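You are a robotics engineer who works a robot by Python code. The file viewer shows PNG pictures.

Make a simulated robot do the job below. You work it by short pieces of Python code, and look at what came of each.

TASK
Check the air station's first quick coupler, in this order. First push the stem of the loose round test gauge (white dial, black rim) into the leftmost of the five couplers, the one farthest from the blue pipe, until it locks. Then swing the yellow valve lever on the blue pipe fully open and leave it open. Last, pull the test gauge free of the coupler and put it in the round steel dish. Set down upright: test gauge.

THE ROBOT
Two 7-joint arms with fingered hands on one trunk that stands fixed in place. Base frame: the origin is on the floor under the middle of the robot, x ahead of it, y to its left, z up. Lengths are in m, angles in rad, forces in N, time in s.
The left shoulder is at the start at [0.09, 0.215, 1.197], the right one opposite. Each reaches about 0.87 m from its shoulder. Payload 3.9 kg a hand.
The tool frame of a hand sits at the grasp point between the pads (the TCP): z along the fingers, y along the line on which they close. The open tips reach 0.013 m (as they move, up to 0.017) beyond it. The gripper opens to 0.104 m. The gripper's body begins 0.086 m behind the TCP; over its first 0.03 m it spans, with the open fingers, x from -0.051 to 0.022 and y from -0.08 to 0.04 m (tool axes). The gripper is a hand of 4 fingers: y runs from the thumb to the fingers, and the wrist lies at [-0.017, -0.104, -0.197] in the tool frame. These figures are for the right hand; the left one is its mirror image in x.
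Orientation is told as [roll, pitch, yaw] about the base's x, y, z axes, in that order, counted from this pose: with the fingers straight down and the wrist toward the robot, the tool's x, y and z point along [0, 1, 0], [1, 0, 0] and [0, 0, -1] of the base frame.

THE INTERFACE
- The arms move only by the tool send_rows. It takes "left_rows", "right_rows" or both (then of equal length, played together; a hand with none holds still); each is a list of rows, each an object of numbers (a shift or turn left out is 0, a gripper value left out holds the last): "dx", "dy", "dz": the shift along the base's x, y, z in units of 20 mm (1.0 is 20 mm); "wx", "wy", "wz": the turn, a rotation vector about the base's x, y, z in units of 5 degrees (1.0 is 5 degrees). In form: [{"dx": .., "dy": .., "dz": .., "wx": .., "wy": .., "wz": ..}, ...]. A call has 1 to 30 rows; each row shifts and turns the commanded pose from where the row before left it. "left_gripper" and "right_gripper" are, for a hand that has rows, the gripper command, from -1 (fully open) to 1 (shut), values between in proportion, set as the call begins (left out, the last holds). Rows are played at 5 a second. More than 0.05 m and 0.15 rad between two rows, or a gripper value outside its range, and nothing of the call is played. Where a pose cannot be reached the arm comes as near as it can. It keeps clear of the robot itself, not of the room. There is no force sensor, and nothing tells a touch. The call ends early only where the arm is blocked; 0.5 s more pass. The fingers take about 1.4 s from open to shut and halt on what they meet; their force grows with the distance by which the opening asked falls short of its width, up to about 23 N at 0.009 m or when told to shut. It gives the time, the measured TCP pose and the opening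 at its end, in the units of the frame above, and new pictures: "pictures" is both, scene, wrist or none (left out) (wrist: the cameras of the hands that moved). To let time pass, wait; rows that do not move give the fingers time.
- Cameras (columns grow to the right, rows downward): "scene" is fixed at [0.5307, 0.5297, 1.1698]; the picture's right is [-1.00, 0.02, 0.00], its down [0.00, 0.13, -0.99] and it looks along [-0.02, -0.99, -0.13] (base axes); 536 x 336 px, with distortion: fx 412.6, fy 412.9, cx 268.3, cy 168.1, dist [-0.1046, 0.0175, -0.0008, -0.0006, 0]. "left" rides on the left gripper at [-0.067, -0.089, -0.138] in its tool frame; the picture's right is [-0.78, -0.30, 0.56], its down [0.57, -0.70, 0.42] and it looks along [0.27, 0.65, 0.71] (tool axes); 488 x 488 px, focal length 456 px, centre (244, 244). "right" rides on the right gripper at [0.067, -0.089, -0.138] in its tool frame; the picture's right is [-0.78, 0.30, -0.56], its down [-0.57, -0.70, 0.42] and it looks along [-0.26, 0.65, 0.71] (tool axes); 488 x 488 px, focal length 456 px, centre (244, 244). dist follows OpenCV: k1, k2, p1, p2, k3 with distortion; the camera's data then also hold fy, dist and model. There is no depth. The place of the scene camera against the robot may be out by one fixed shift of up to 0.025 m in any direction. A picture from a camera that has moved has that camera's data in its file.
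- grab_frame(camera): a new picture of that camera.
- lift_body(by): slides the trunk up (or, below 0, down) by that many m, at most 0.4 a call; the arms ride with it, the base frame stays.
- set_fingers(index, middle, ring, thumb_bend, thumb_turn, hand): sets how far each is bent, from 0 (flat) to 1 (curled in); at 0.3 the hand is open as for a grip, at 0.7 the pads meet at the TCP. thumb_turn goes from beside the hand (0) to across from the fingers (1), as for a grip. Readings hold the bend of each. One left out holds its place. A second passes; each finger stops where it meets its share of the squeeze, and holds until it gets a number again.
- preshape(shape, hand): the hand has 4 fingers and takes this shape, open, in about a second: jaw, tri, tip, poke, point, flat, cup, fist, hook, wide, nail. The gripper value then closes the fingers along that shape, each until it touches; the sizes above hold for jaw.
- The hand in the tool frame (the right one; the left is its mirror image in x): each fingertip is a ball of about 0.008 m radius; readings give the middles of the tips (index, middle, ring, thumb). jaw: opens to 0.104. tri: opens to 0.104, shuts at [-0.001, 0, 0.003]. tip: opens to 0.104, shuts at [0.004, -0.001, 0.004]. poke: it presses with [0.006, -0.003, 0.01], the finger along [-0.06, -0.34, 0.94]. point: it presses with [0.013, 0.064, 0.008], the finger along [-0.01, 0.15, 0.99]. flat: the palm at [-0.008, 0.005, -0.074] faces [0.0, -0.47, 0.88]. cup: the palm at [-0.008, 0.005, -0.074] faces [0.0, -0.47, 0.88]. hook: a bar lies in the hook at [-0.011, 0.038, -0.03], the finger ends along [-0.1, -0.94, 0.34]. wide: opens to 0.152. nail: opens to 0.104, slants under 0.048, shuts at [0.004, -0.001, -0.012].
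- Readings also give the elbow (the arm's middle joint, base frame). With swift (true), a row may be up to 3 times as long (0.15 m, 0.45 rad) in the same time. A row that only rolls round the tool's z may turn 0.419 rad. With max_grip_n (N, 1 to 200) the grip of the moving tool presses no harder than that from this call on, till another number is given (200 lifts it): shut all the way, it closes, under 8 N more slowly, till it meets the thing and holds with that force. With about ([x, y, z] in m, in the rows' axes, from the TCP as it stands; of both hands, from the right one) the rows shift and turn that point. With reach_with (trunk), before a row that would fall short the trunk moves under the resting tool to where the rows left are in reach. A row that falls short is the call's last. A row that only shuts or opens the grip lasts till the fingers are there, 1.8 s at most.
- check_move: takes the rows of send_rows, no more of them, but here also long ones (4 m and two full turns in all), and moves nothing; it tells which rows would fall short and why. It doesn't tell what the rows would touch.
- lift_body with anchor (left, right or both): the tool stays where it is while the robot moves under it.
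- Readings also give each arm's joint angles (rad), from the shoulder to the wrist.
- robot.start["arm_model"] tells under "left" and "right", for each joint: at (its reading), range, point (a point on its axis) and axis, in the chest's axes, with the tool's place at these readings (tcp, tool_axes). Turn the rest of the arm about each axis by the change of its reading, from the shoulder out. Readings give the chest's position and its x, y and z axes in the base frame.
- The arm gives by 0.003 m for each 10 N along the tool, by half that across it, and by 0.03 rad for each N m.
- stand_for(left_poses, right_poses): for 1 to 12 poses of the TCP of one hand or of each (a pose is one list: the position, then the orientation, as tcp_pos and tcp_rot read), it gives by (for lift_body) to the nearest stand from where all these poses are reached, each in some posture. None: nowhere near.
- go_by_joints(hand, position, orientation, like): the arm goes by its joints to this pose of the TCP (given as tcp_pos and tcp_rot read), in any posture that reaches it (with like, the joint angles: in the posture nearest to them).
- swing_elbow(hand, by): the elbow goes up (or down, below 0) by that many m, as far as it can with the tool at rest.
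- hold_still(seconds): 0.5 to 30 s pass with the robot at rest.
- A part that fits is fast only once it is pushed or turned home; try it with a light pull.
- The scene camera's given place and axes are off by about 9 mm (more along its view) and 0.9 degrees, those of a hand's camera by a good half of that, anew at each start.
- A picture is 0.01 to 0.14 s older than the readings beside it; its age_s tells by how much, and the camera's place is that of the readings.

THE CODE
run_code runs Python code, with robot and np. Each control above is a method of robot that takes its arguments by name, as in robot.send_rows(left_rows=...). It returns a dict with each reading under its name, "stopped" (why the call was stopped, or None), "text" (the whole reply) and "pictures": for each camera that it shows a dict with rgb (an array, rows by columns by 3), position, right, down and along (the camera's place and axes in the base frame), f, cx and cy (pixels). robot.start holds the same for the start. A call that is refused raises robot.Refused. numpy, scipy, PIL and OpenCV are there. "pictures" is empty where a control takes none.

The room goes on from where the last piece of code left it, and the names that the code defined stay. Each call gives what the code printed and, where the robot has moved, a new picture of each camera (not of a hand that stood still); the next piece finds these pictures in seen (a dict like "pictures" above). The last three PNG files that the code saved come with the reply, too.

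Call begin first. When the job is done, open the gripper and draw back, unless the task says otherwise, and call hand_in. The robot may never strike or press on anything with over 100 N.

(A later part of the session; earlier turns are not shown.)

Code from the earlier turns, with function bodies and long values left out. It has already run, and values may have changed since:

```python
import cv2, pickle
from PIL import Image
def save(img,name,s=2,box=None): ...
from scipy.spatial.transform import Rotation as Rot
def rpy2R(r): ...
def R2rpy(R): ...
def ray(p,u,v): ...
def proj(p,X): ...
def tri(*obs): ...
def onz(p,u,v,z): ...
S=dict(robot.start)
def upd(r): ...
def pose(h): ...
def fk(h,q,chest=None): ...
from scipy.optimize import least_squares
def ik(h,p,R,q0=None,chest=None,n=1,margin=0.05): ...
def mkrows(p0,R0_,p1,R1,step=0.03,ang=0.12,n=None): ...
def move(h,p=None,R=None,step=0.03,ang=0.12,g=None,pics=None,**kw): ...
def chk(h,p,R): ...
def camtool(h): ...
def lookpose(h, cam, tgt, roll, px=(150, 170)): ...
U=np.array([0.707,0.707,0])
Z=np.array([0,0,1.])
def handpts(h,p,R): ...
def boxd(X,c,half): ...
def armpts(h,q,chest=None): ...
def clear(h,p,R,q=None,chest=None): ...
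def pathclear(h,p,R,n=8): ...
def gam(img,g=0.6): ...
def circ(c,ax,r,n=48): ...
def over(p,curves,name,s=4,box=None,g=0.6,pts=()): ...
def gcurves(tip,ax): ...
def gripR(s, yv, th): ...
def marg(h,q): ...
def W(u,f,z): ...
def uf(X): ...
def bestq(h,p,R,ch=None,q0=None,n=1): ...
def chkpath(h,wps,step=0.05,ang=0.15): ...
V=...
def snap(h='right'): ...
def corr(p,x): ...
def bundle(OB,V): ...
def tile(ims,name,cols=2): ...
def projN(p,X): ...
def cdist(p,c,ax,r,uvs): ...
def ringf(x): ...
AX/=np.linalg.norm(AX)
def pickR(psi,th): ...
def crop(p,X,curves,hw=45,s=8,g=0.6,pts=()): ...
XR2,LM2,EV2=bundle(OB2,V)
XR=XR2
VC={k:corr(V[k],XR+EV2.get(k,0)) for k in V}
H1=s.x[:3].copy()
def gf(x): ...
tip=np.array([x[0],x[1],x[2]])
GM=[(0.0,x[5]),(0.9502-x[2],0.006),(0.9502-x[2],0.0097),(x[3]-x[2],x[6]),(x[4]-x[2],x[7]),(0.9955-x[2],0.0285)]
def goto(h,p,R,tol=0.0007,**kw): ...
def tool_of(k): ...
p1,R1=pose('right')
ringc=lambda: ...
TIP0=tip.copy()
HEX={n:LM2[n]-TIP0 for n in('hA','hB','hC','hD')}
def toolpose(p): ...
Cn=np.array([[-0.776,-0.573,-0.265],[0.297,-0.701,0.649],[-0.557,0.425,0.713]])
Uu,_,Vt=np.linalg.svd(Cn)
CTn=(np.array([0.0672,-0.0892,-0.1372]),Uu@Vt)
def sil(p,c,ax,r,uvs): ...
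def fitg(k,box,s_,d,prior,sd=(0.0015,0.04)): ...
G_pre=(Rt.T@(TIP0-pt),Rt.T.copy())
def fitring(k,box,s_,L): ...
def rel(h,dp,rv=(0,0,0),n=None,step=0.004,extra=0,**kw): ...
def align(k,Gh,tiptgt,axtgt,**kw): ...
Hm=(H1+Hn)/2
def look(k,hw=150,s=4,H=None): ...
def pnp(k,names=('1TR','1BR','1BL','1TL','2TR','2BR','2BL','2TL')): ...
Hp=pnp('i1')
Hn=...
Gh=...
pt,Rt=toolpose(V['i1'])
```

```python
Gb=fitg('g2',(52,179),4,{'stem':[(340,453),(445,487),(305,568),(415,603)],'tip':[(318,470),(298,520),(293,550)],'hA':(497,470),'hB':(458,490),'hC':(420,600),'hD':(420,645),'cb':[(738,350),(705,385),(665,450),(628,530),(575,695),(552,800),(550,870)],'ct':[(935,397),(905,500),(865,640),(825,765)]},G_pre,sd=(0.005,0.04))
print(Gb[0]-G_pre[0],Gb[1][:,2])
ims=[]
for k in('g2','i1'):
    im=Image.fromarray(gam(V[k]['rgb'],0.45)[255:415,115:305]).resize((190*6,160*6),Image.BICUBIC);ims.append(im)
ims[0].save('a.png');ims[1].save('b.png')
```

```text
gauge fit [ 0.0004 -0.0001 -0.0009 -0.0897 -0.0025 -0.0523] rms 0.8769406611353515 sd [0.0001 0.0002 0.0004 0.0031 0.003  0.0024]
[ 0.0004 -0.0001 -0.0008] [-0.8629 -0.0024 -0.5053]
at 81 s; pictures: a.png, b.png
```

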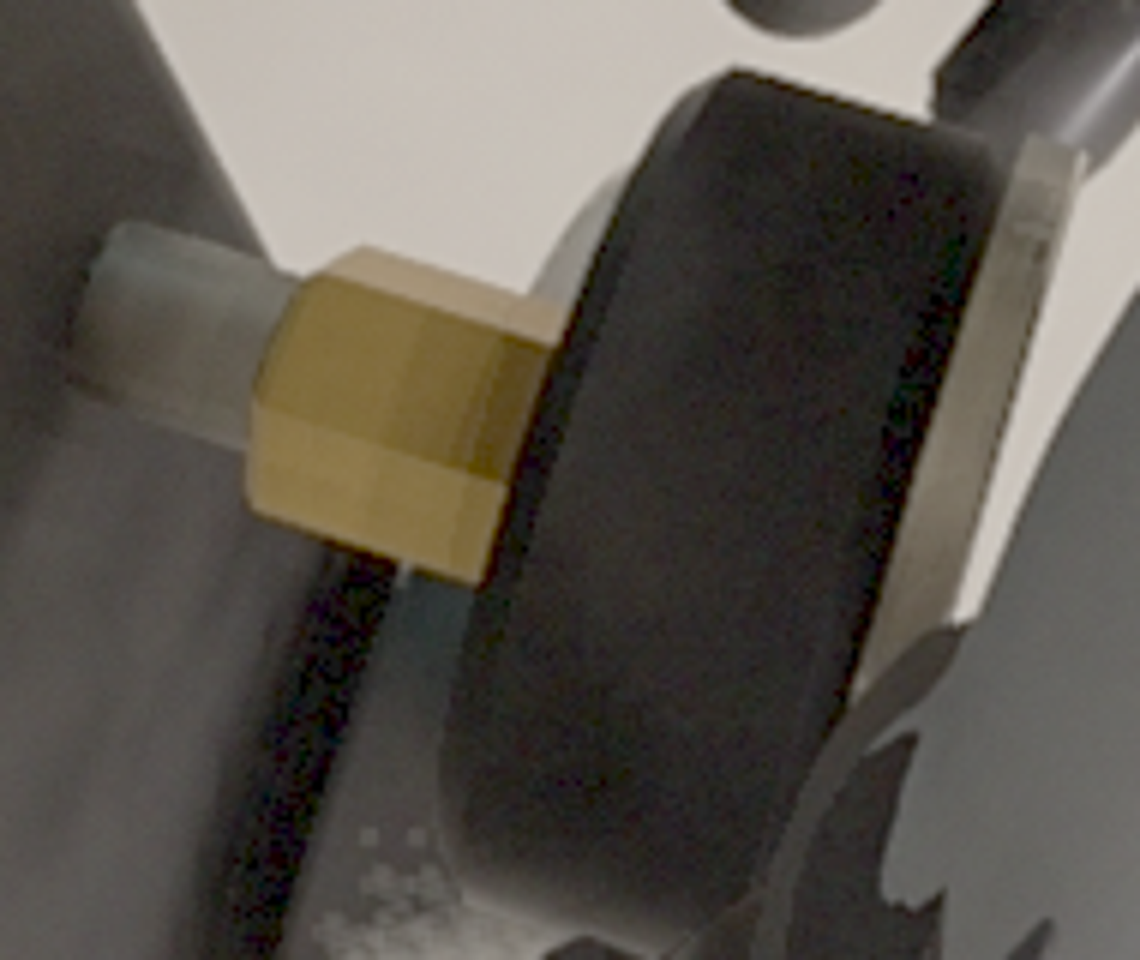

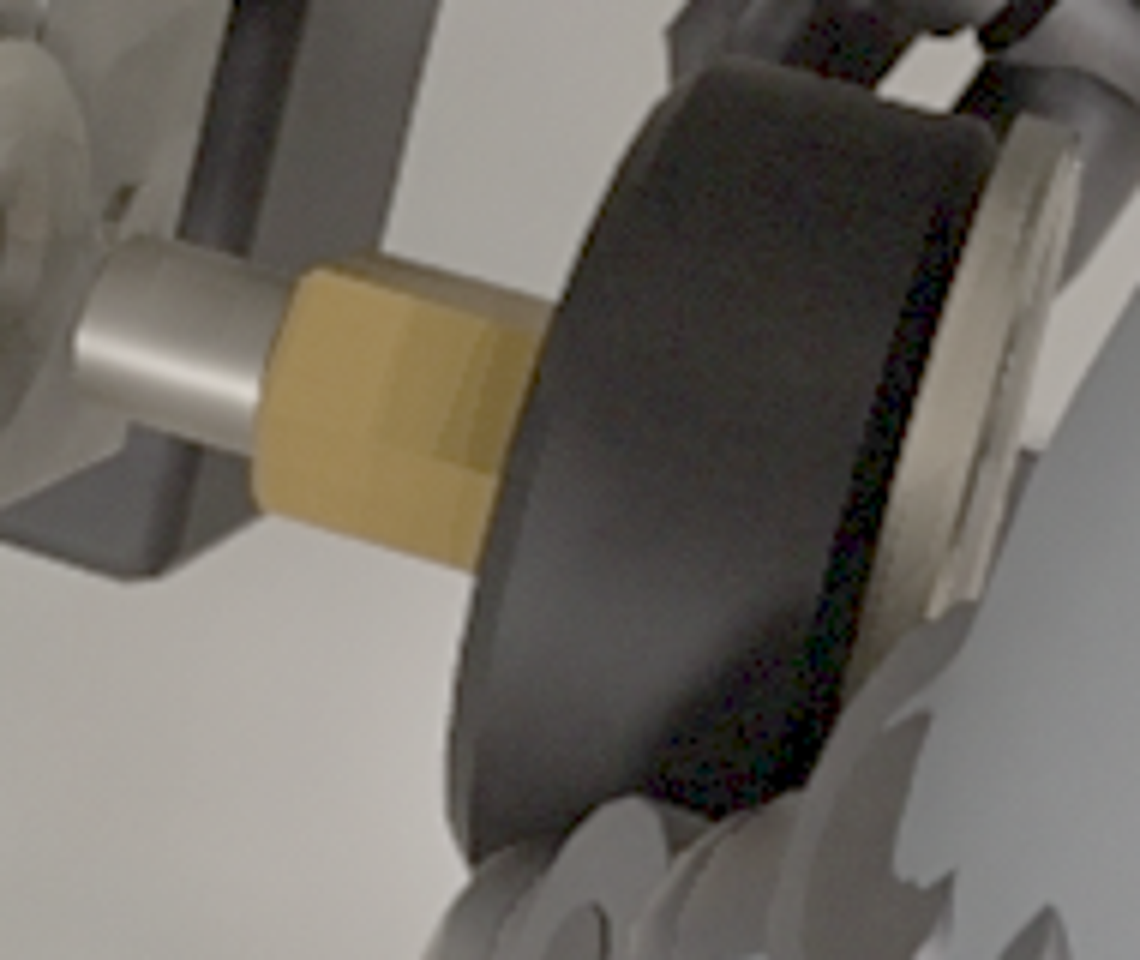

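```python
Gh=(np.array([0.037,-0.0008,0.0277]),Gh[1])
rel('right',-U*0.0012-AX*0.006,step=0.002)
look('i2',125,5)
rel('right',-AX*0.009,step=0.0015)
look('i3',125,5)
```

```text
tip-H1 [0.0005 0.004  0.0003] axis [0.0119 0.9998 0.0007] 0.0453 [[0.0101, 0.0314, 0.0042], [-0.0112, 0.0324, 0.0044], [-0.0301, -0.0041, -0.0654], [0.0004, -0.0328, 0.0034]]
box 50 194
box 50 194
tip-H1 [ 0.0001 -0.0001 -0.0006] axis [0.0121 0.9997 0.0097] 0.0449 [[0.0097, 0.0311, 0.0036], [-0.0112, 0.0324, 0.0044], [-0.0301, -0.0041, -0.0654], [-0.0012, -0.0325, 0.0029]]
box 50 194
box 50 194
at 85 s; pictures: scene, right, b.png, a.png
```

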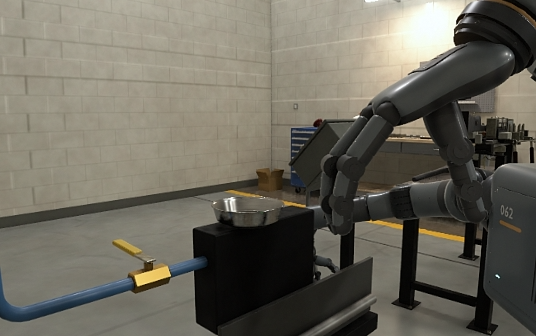

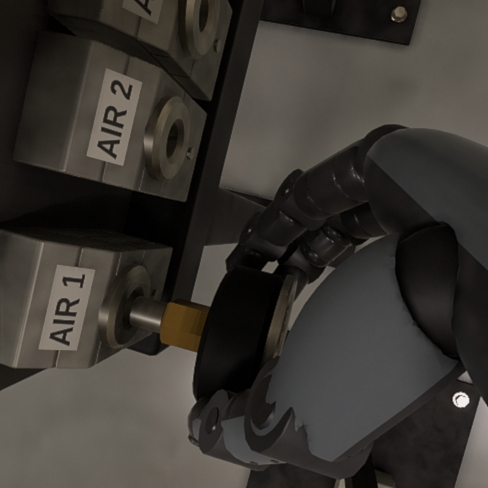

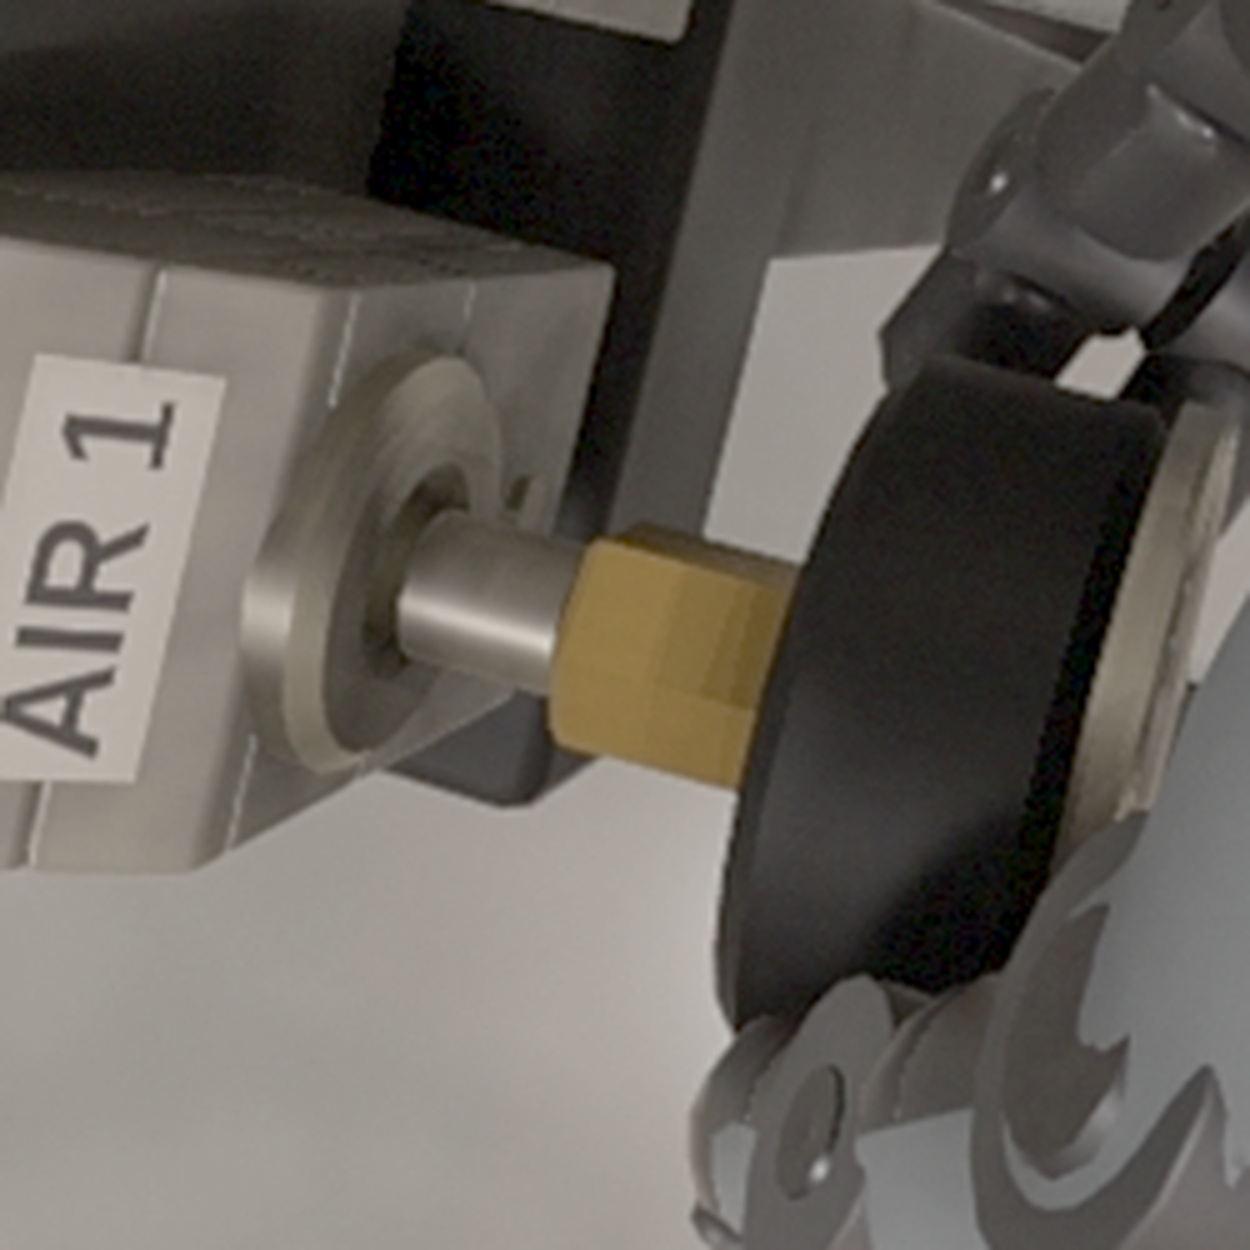

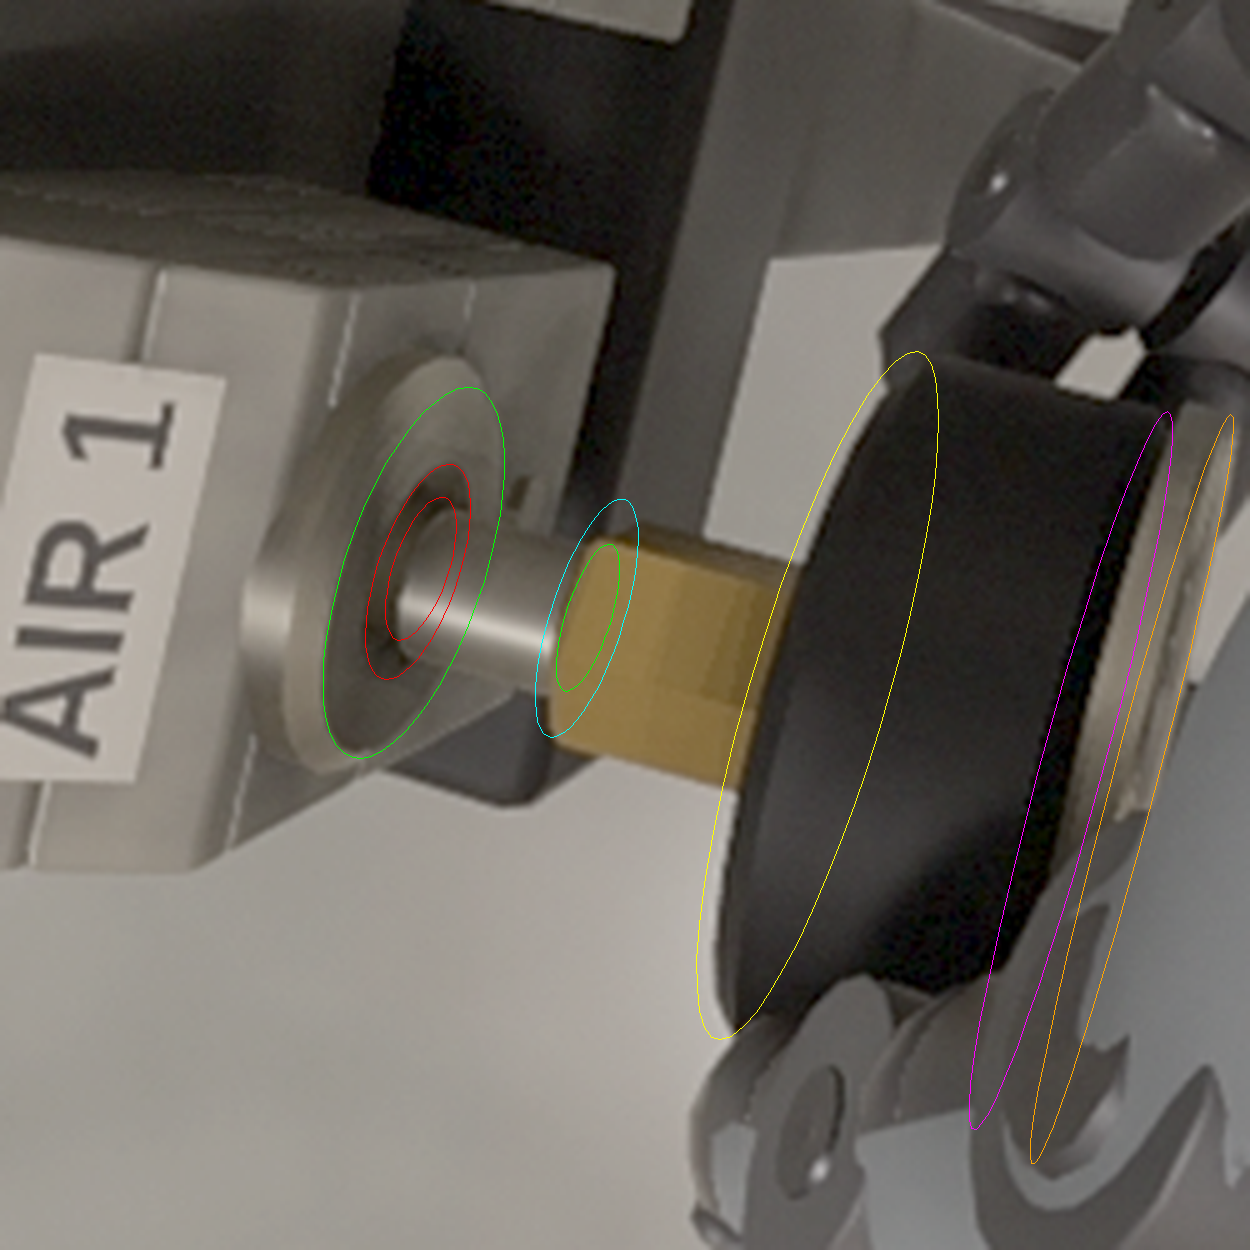

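```python
rel('right',AX*0.009,step=0.002)
V['i4']=snap();VC['i4']=corr(V['i4'],XR)
for k in('i2','i3','i4'):
    Hp=pnp(k);pt,Rt=toolpose(V[k]);print(k,uf(pt+Rt@Gh[0]-Hp),'los',uf((Hp-VC[k]['position'])/np.linalg.norm(Hp-VC[k]['position'])))
tile([Image.fromarray(gam(V[k]['rgb'],0.55)[270:350,100:180]).resize((720,720),Image.BICUBIC) for k in('i1','i2','i3','i4')],'a.png')
```

```text
pnp 7 cam shift [-0.      0.0002 -0.0001] [-0.0004  0.0001  0.0002] res [ 0.2  0.2 -0.3 -0.1  0.   0.2  0.2  0.5 -0.  -0.2 -0.1 -0.  -0.  -0.7]
i2 [0.0004 0.0043 0.0002] los [-0.2495 -0.3817 -0.8899]
pnp 8 cam shift [0.0001 0.     0.0001] [0.0005 0.0004 0.0002] res [-0.5  0.5 -0.5  0.1 -0.3  0.9  3.6 -1.9  0.3  0.2  0.  -0.2  0.1  0.1 -0.1 -0.6]
i3 [ 0.0003 -0.0001 -0.0005] los [-0.2507 -0.3553 -0.9005]
pnp 7 cam shift [0.     0.0009 0.0007] [-0.0003  0.0004 -0.0002] res [-0.1  0.3 -0.1  0.1  0.2  0.2  0.2  0.3 -0.1 -0.2  0.2 -0.  -0.1 -0.7]
i4 [-0.0009  0.0044 -0.0003] los [-0.2422 -0.383  -0.8914]
at 87 s; pictures: scene, right, a.png
```

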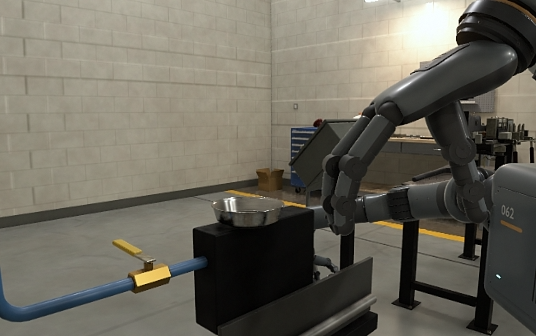

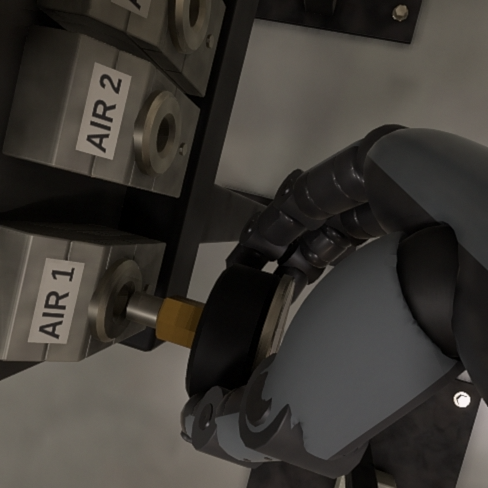

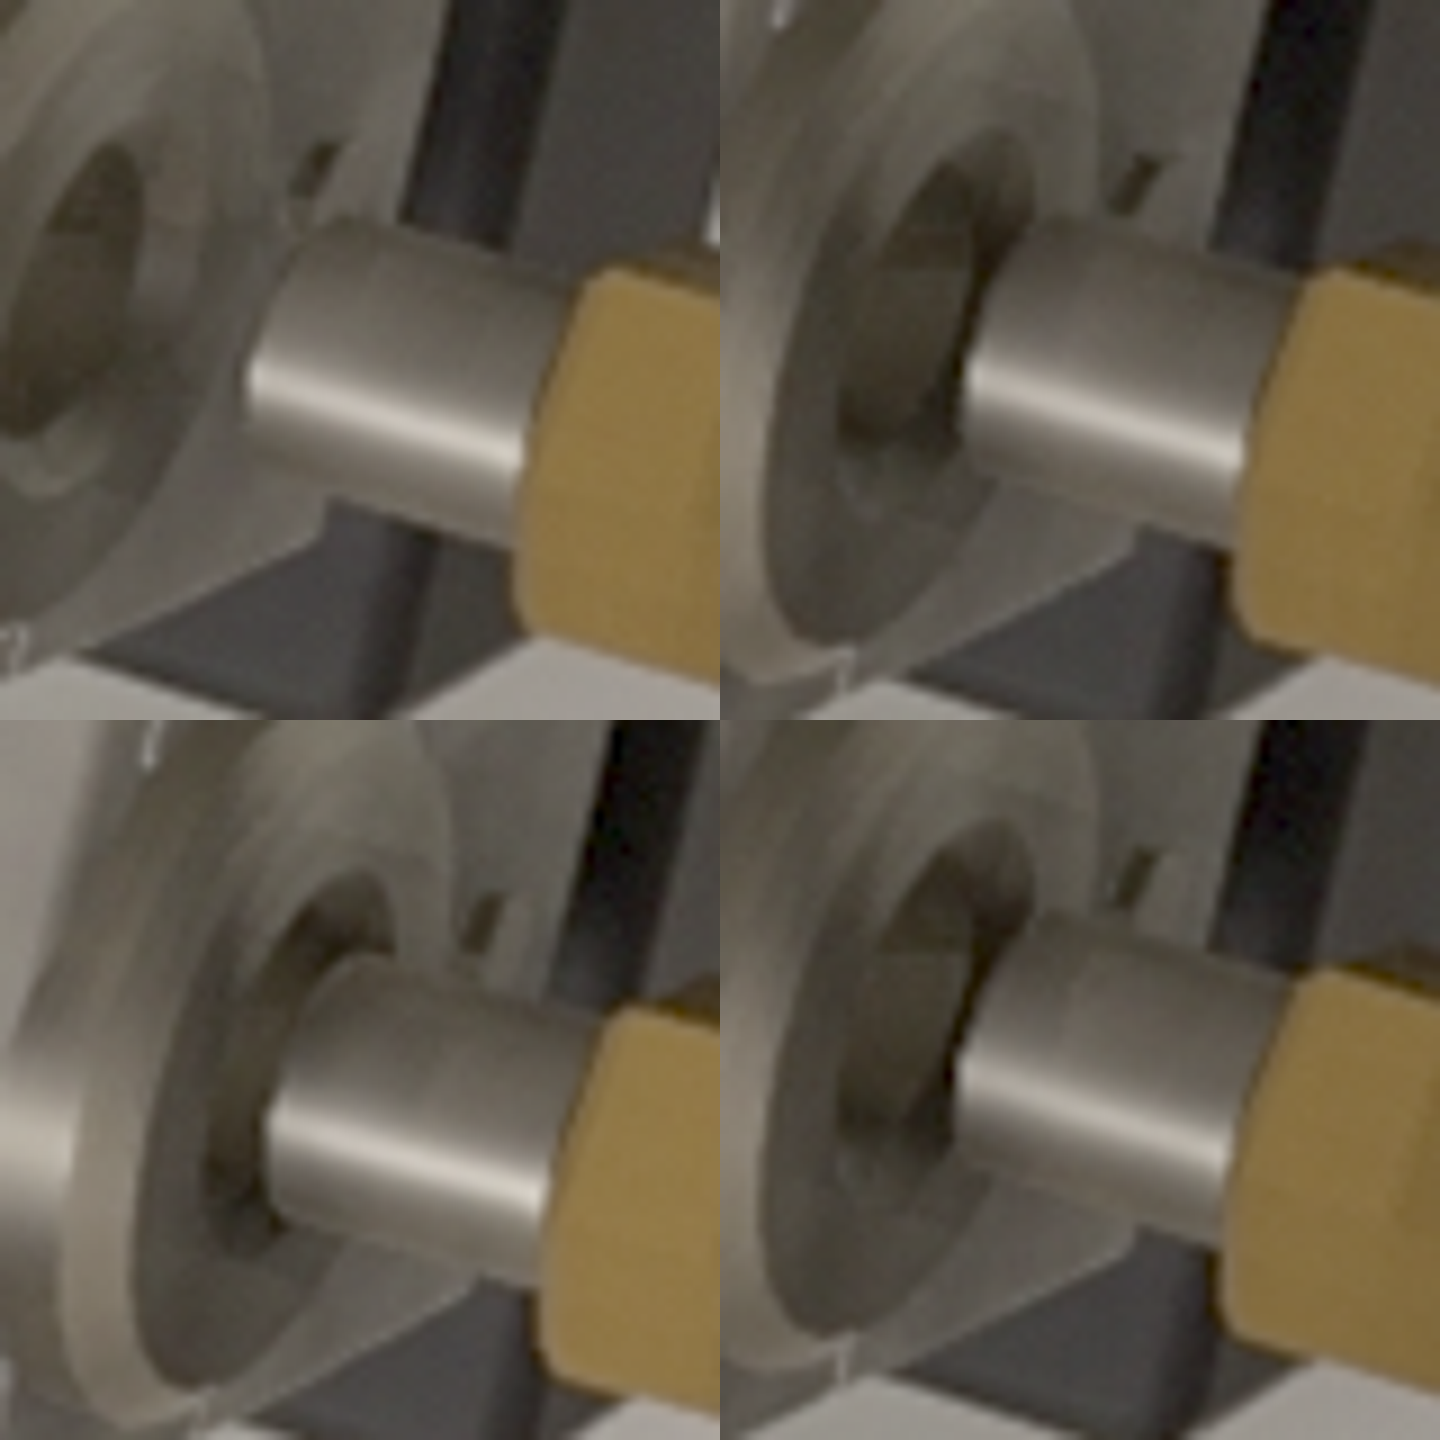

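```python
Image.fromarray(gam(V['i4']['rgb'],0.45)[255:415,115:305]).resize((190*7,160*7),Image.BICUBIC).save('a.png')
Image.fromarray(gam(V['g4']['rgb'],0.45)[255:415,115:305]).resize((190*7,160*7),Image.BICUBIC).save('b.png')
print(S['right_fingertips'],S['right_width'])
```

```text
[[0.0098, 0.0322, 0.0041], [-0.0108, 0.0313, 0.0039], [-0.0301, -0.0041, -0.0654], [0.0023, -0.0341, 0.0033]] 0.0454
at 87 s; pictures: a.png, b.png
```

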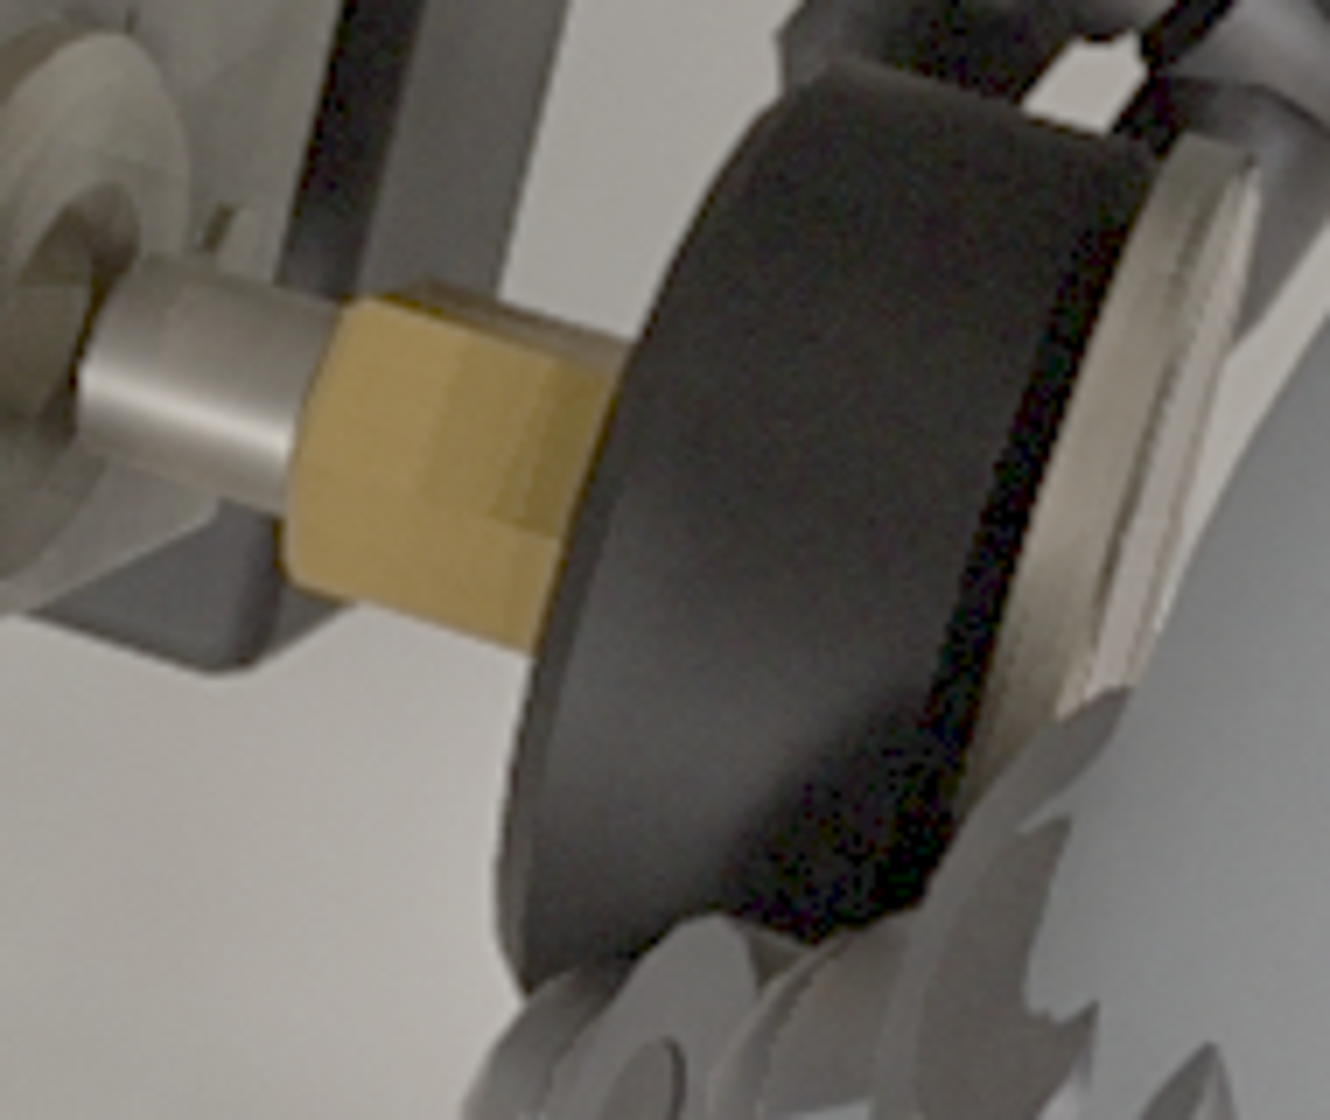

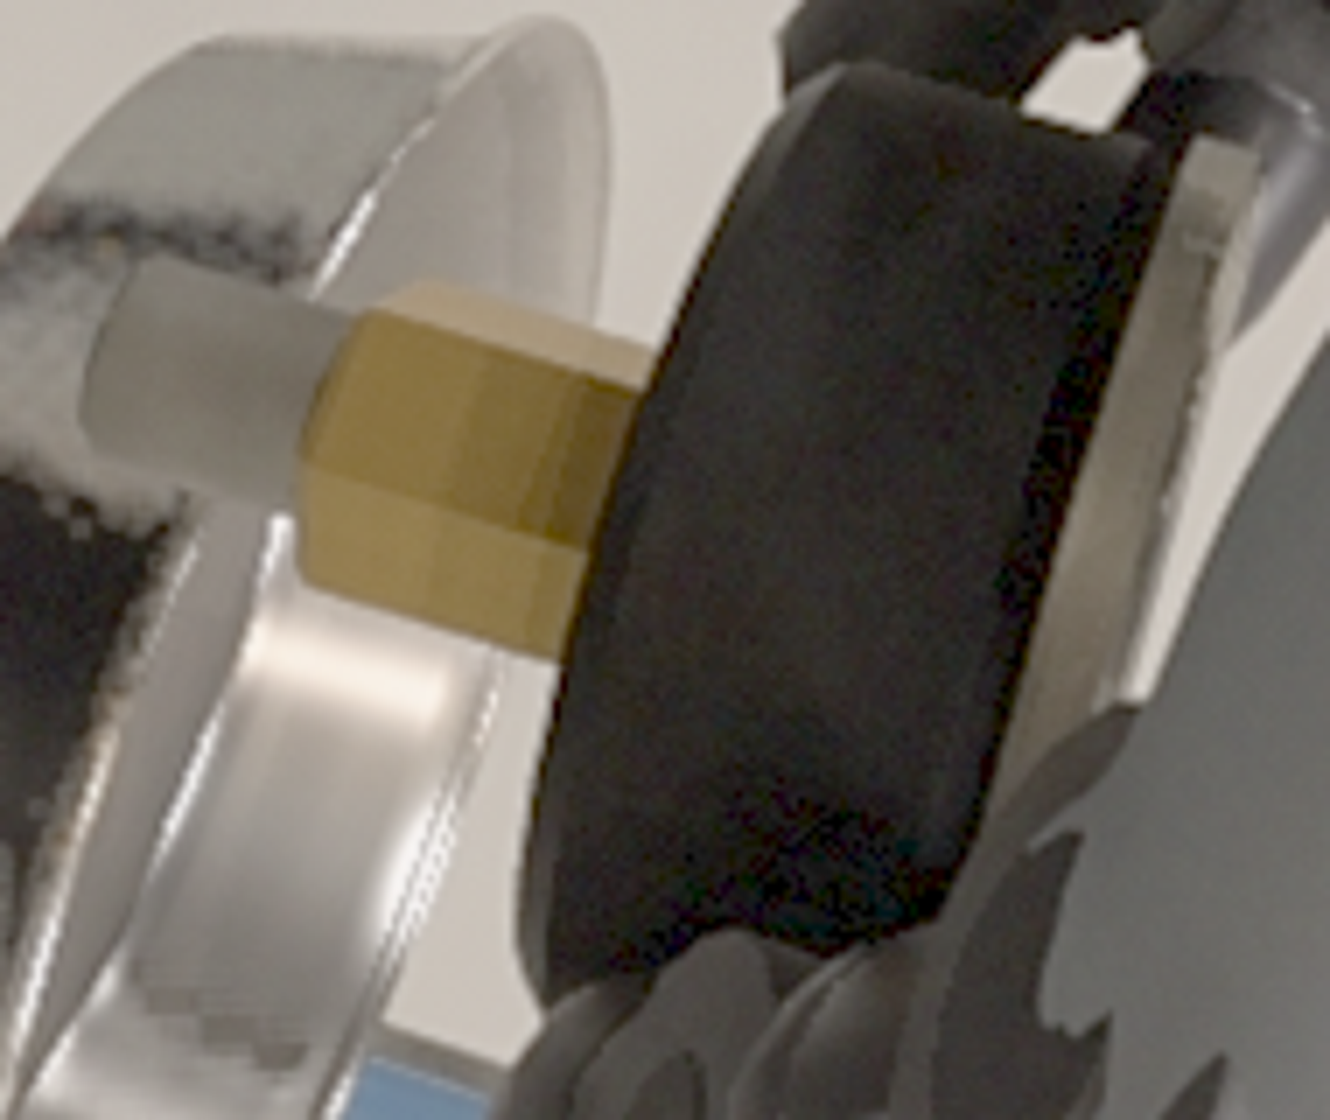

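```python
Ga=fitg('g4',(115,255),7,{'stem':[(150,258),(340,315),(100,450),(290,512)],'tip':[(118,285),(92,350),(80,410)],'cb':[(840,66),(785,110),(725,205),(660,352),(560,662),(520,870),(525,970)],'ct':[(1185,142),(1135,300),(1070,510),(995,785)],'bz':[(1258,170),(1222,340),(1180,510),(1135,680)],'case':[(1030,108),(1105,132)]},G_pre,sd=(0.003,0.08))
print(Ga[0],Ga[1][:,2],Ga[0]+Ga[1][:,2]*0.045)
Gb=fitg('i4',(115,255),7,{'stem':[(150,252),(335,305),(95,448),(278,512)],'tip':[(112,290),(88,350),(78,410)],'cb':[(835,62),(778,102),(705,205),(635,342),(532,655),(497,850),(503,940)],'ct':[(1180,140),(1118,290),(1045,500),(965,780)],'bz':[(1258,175),(1232,335),(1192,500),(1150,650)],'case':[(1030,108),(1105,132)]},G_pre,sd=(0.003,0.08))
print(Gb[0],Gb[1][:,2],Gb[0]+Gb[1][:,2]*0.045)
Gc=fitg('g2',(115,255),6,{'stem':[(130,222),(295,276),(80,388),(245,447)],'tip':[(100,250),(75,310),(68,350)],'cb':[(735,68),(680,110),(625,195),(560,320),(478,585),(443,740),(445,840)],'ct':[(1025,140),(975,275),(920,460),(858,685)],'bz':[(1085,165),(1045,300),(1003,450),(960,600)],'case':[(780,78),(920,120)]},G_pre,sd=(0.003,0.08))
print(Gc[0],Gc[1][:,2],Gc[0]+Gc[1][:,2]*0.045);print(G_pre[0],G_pre[1][:,2],G_pre[0]+G_pre[1][:,2]*0.045)
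Hp=pnp('i4');pt,Rt=toolpose(V['i4']);print(uf(pt+Rt@Gb[0]-Hp),uf(Rt@Gb[1][:,2]))
```

```text
gauge fit [ 0.001   0.0003 -0.002   0.0031 -0.0246 -0.0053] rms 1.011912239701925 sd [0.0001 0.0002 0.0003 0.0686 0.0026 0.0412]
[ 0.0384 -0.0013  0.026 ] [-0.8514  0.0038 -0.5245] [ 0.0001 -0.0012  0.0023]
gauge fit [ 0.0016 -0.0001 -0.0023 -0.009  -0.0472  0.0157] rms 0.9849727042568829 sd [0.0001 0.0002 0.0003 0.0682 0.0027 0.0419]
[ 0.0384 -0.0007  0.0266] [-0.8392 -0.0204 -0.5435] [ 0.0007 -0.0016  0.0021]
gauge fit [ 0.0006 -0.0002 -0.0013 -0.0041 -0.0086  0.007 ] rms 1.136498074129566 sd [0.0001 0.0002 0.0003 0.069  0.003  0.0406]
[ 0.0384 -0.0012  0.0261] [-0.8597 -0.0105 -0.5108] [-0.0003 -0.0017  0.0031]
[ 0.038  -0.0014  0.027 ] [-0.8641 -0.0023 -0.5033] [-0.0009 -0.0015  0.0044]
pnp 7 cam shift [0.     0.0009 0.0007] [-0.0003  0.0004 -0.0002] res [-0.1  0.3 -0.1  0.1  0.2  0.2  0.2  0.3 -0.1 -0.2  0.2 -0.  -0.1 -0.7]
[0.0003 0.0038 0.0009] [-0.0105  0.9998 -0.0032]
at 87 s; pictures: none, as the robot has not moved
```

```python
k='i3';Hp=pnp(k)
ims=Image.fromarray(gam(V[k]['rgb'],0.45)[255:415,115:305]).resize((190*7,160*7),Image.BICUBIC);ims.save('a.png')
over(VC[k],[circ(Hp,AX,0.0089),circ(Hp,AX,0.0153),circ(Hp,AX,0.006),circ(Hp+AX*0.001,AX,0.006)],'b.png',12,(100,265,190,355),0.5)
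```

```text
pnp 8 cam shift [0.0001 0.     0.0001] [0.0005 0.0004 0.0002] res [-0.5  0.5 -0.5  0.1 -0.3  0.9  3.6 -1.9  0.3  0.2  0.  -0.2  0.1  0.1 -0.1 -0.6]
at 87 s; pictures: a.png, b.png
```

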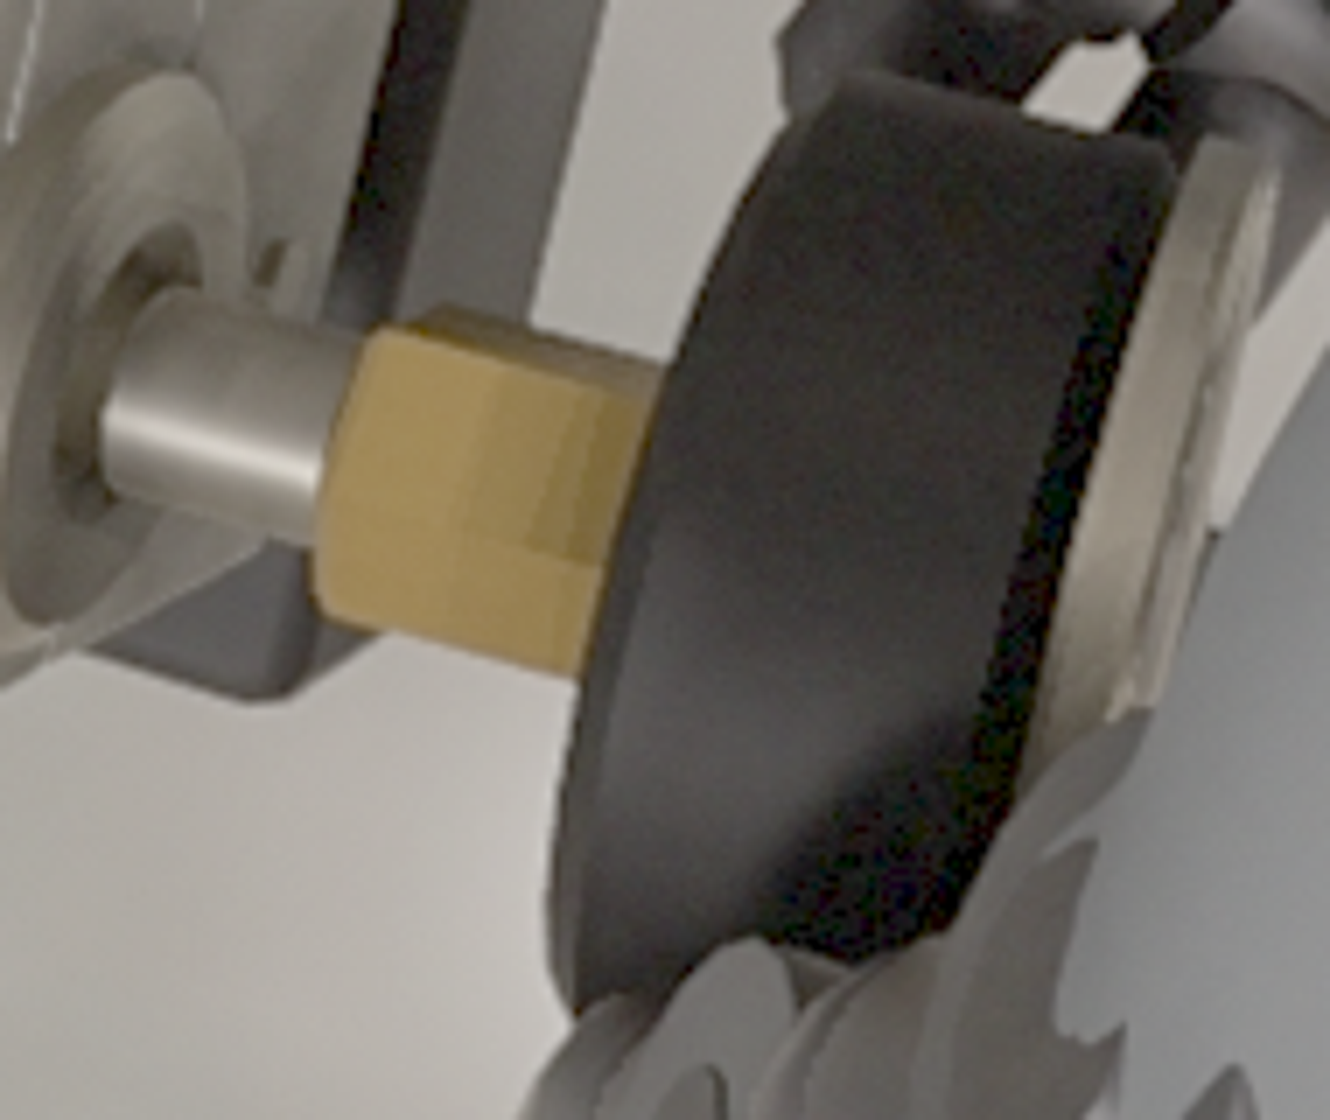

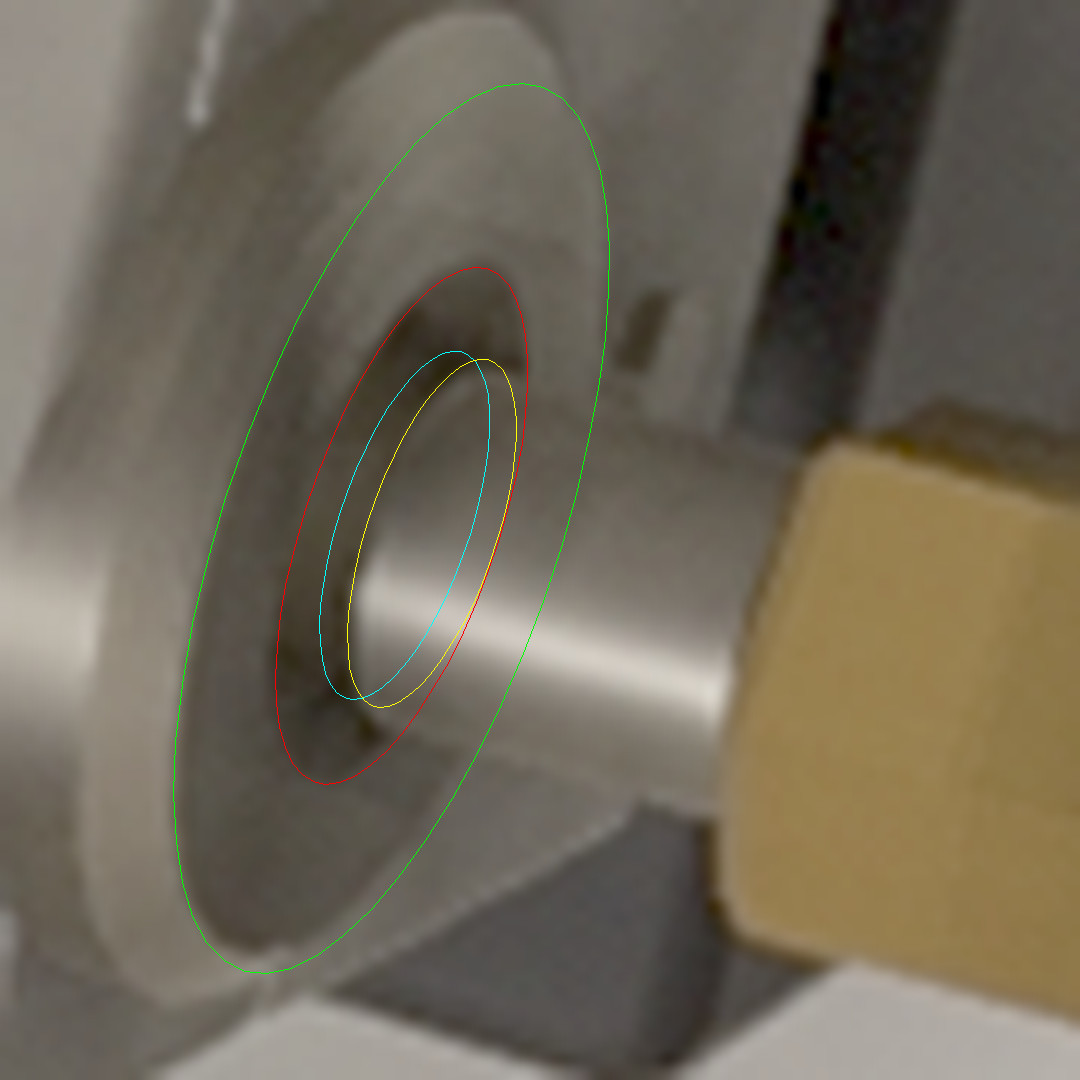

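```python
Gh=(np.array([0.038,-0.0009,0.0275]),Gb[1])
los=(H1-VC['i4']['position']);up=-(los-AX*(los@AX));up/=np.linalg.norm(up);side=np.cross(AX,up);side*=np.sign(side@U);print(uf(up),uf(side))
def tipnow():
    k='tmp';V[k]=robot.grab_frame(camera='right')['pictures']['right'];pt,Rt=toolpose(V[k]);d=pt+Rt@Gh[0]-H1
    return np.array([d@side,d@AX,d@up])*1000
print(tipnow())
rel('right',up*0.0027+side*0.0008,n=2,extra=1);print('start',tipnow())
ims=[]
for i in range(4):
    rel('right',-AX*0.002,n=1,extra=1);print(i,tipnow().round(1),S['right_fingertips'][3]);ims.append(V['tmp']['rgb'])
tile([Image.fromarray(gam(im,0.55)[265:355,100:190]).resize((630,630),Image.BICUBIC) for im in ims],'a.png')
```

```text
[ 0.2588 -0.0031  0.9659] [ 0.9657 -0.0116 -0.2589]
[-0.381   2.741  -0.5503]
start [-0.1108  4.635   3.3817]
0 [1.1 2.6 3.3] [0.0013, -0.0338, 0.0034]
1 [-0.2  0.4  2.9] [-0.0001, -0.0349, 0.0035]
2 [ 0.2 -2.   3.5] [-0.0005, -0.0328, 0.0022]
3 [-0.1 -4.3  5.4] [-0.0005, -0.0328, 0.0022]
at 90 s; pictures: scene, right, a.png
```

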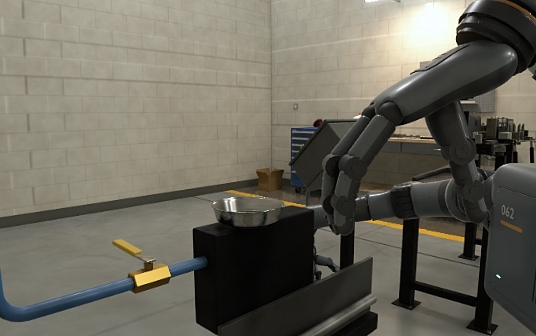

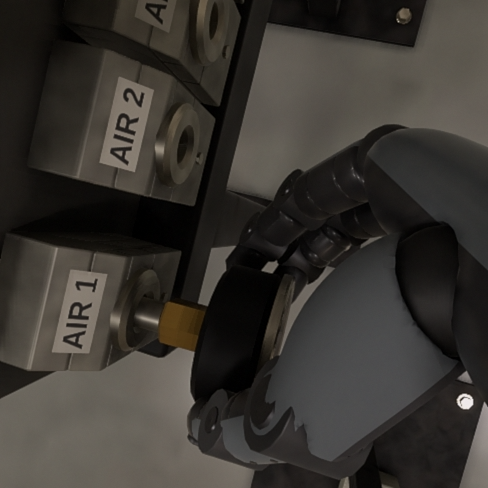

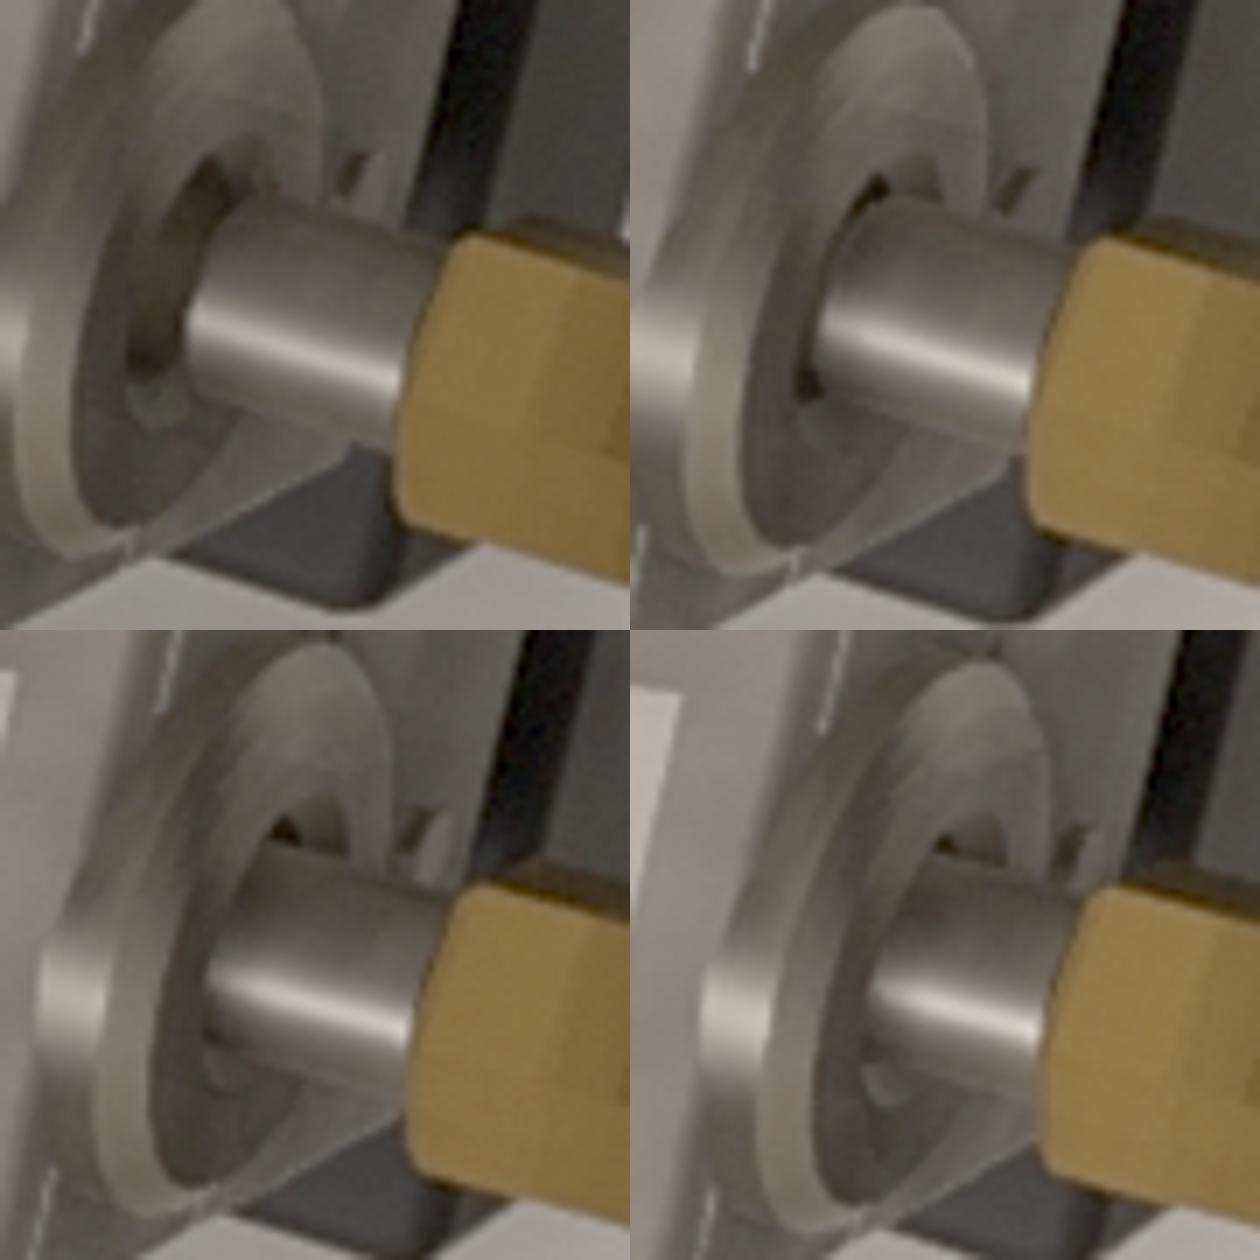

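```python
ims=[]
for i in range(4):
    rel('right',-AX*0.002+(up*0.0008 if i==0 else 0),n=1,extra=1);print(i,tipnow().round(1),S['right_fingertips'],S['right_tcp_rot']);ims.append(V['tmp']['rgb'])
tile([Image.fromarray(gam(im,0.55)[255:375,110:230]).resize((600,600),Image.BICUBIC) for im in ims],'a.png')
```

```text
0 [ 0.6 -5.5  5. ] [[0.0098, 0.0322, 0.0041], [-0.0109, 0.033, 0.0039], [-0.0301, -0.0041, -0.0654], [0.0, -0.0332, 0.0036]] [0.601, 0.785, 0.807]
1 [-0.4 -8.   5.1] [[0.0098, 0.0322, 0.0041], [-0.0109, 0.033, 0.0039], [-0.0301, -0.0041, -0.0654], [0.0, -0.0332, 0.0036]] [0.598, 0.786, 0.806]
2 [-0.4 -9.2  3.8] [[0.0098, 0.0322, 0.0041], [-0.0109, 0.033, 0.0039], [-0.0301, -0.0041, -0.0654], [0.0, -0.0332, 0.0036]] [0.602, 0.785, 0.805]
3 [  0.9 -11.2   5.9] [[0.0098, 0.0322, 0.0041], [-0.0109, 0.033, 0.0039], [-0.0301, -0.0041, -0.0654], [0.0, -0.0332, 0.0036]] [0.599, 0.786, 0.805]
at 92 s; pictures: scene, right, a.png
```

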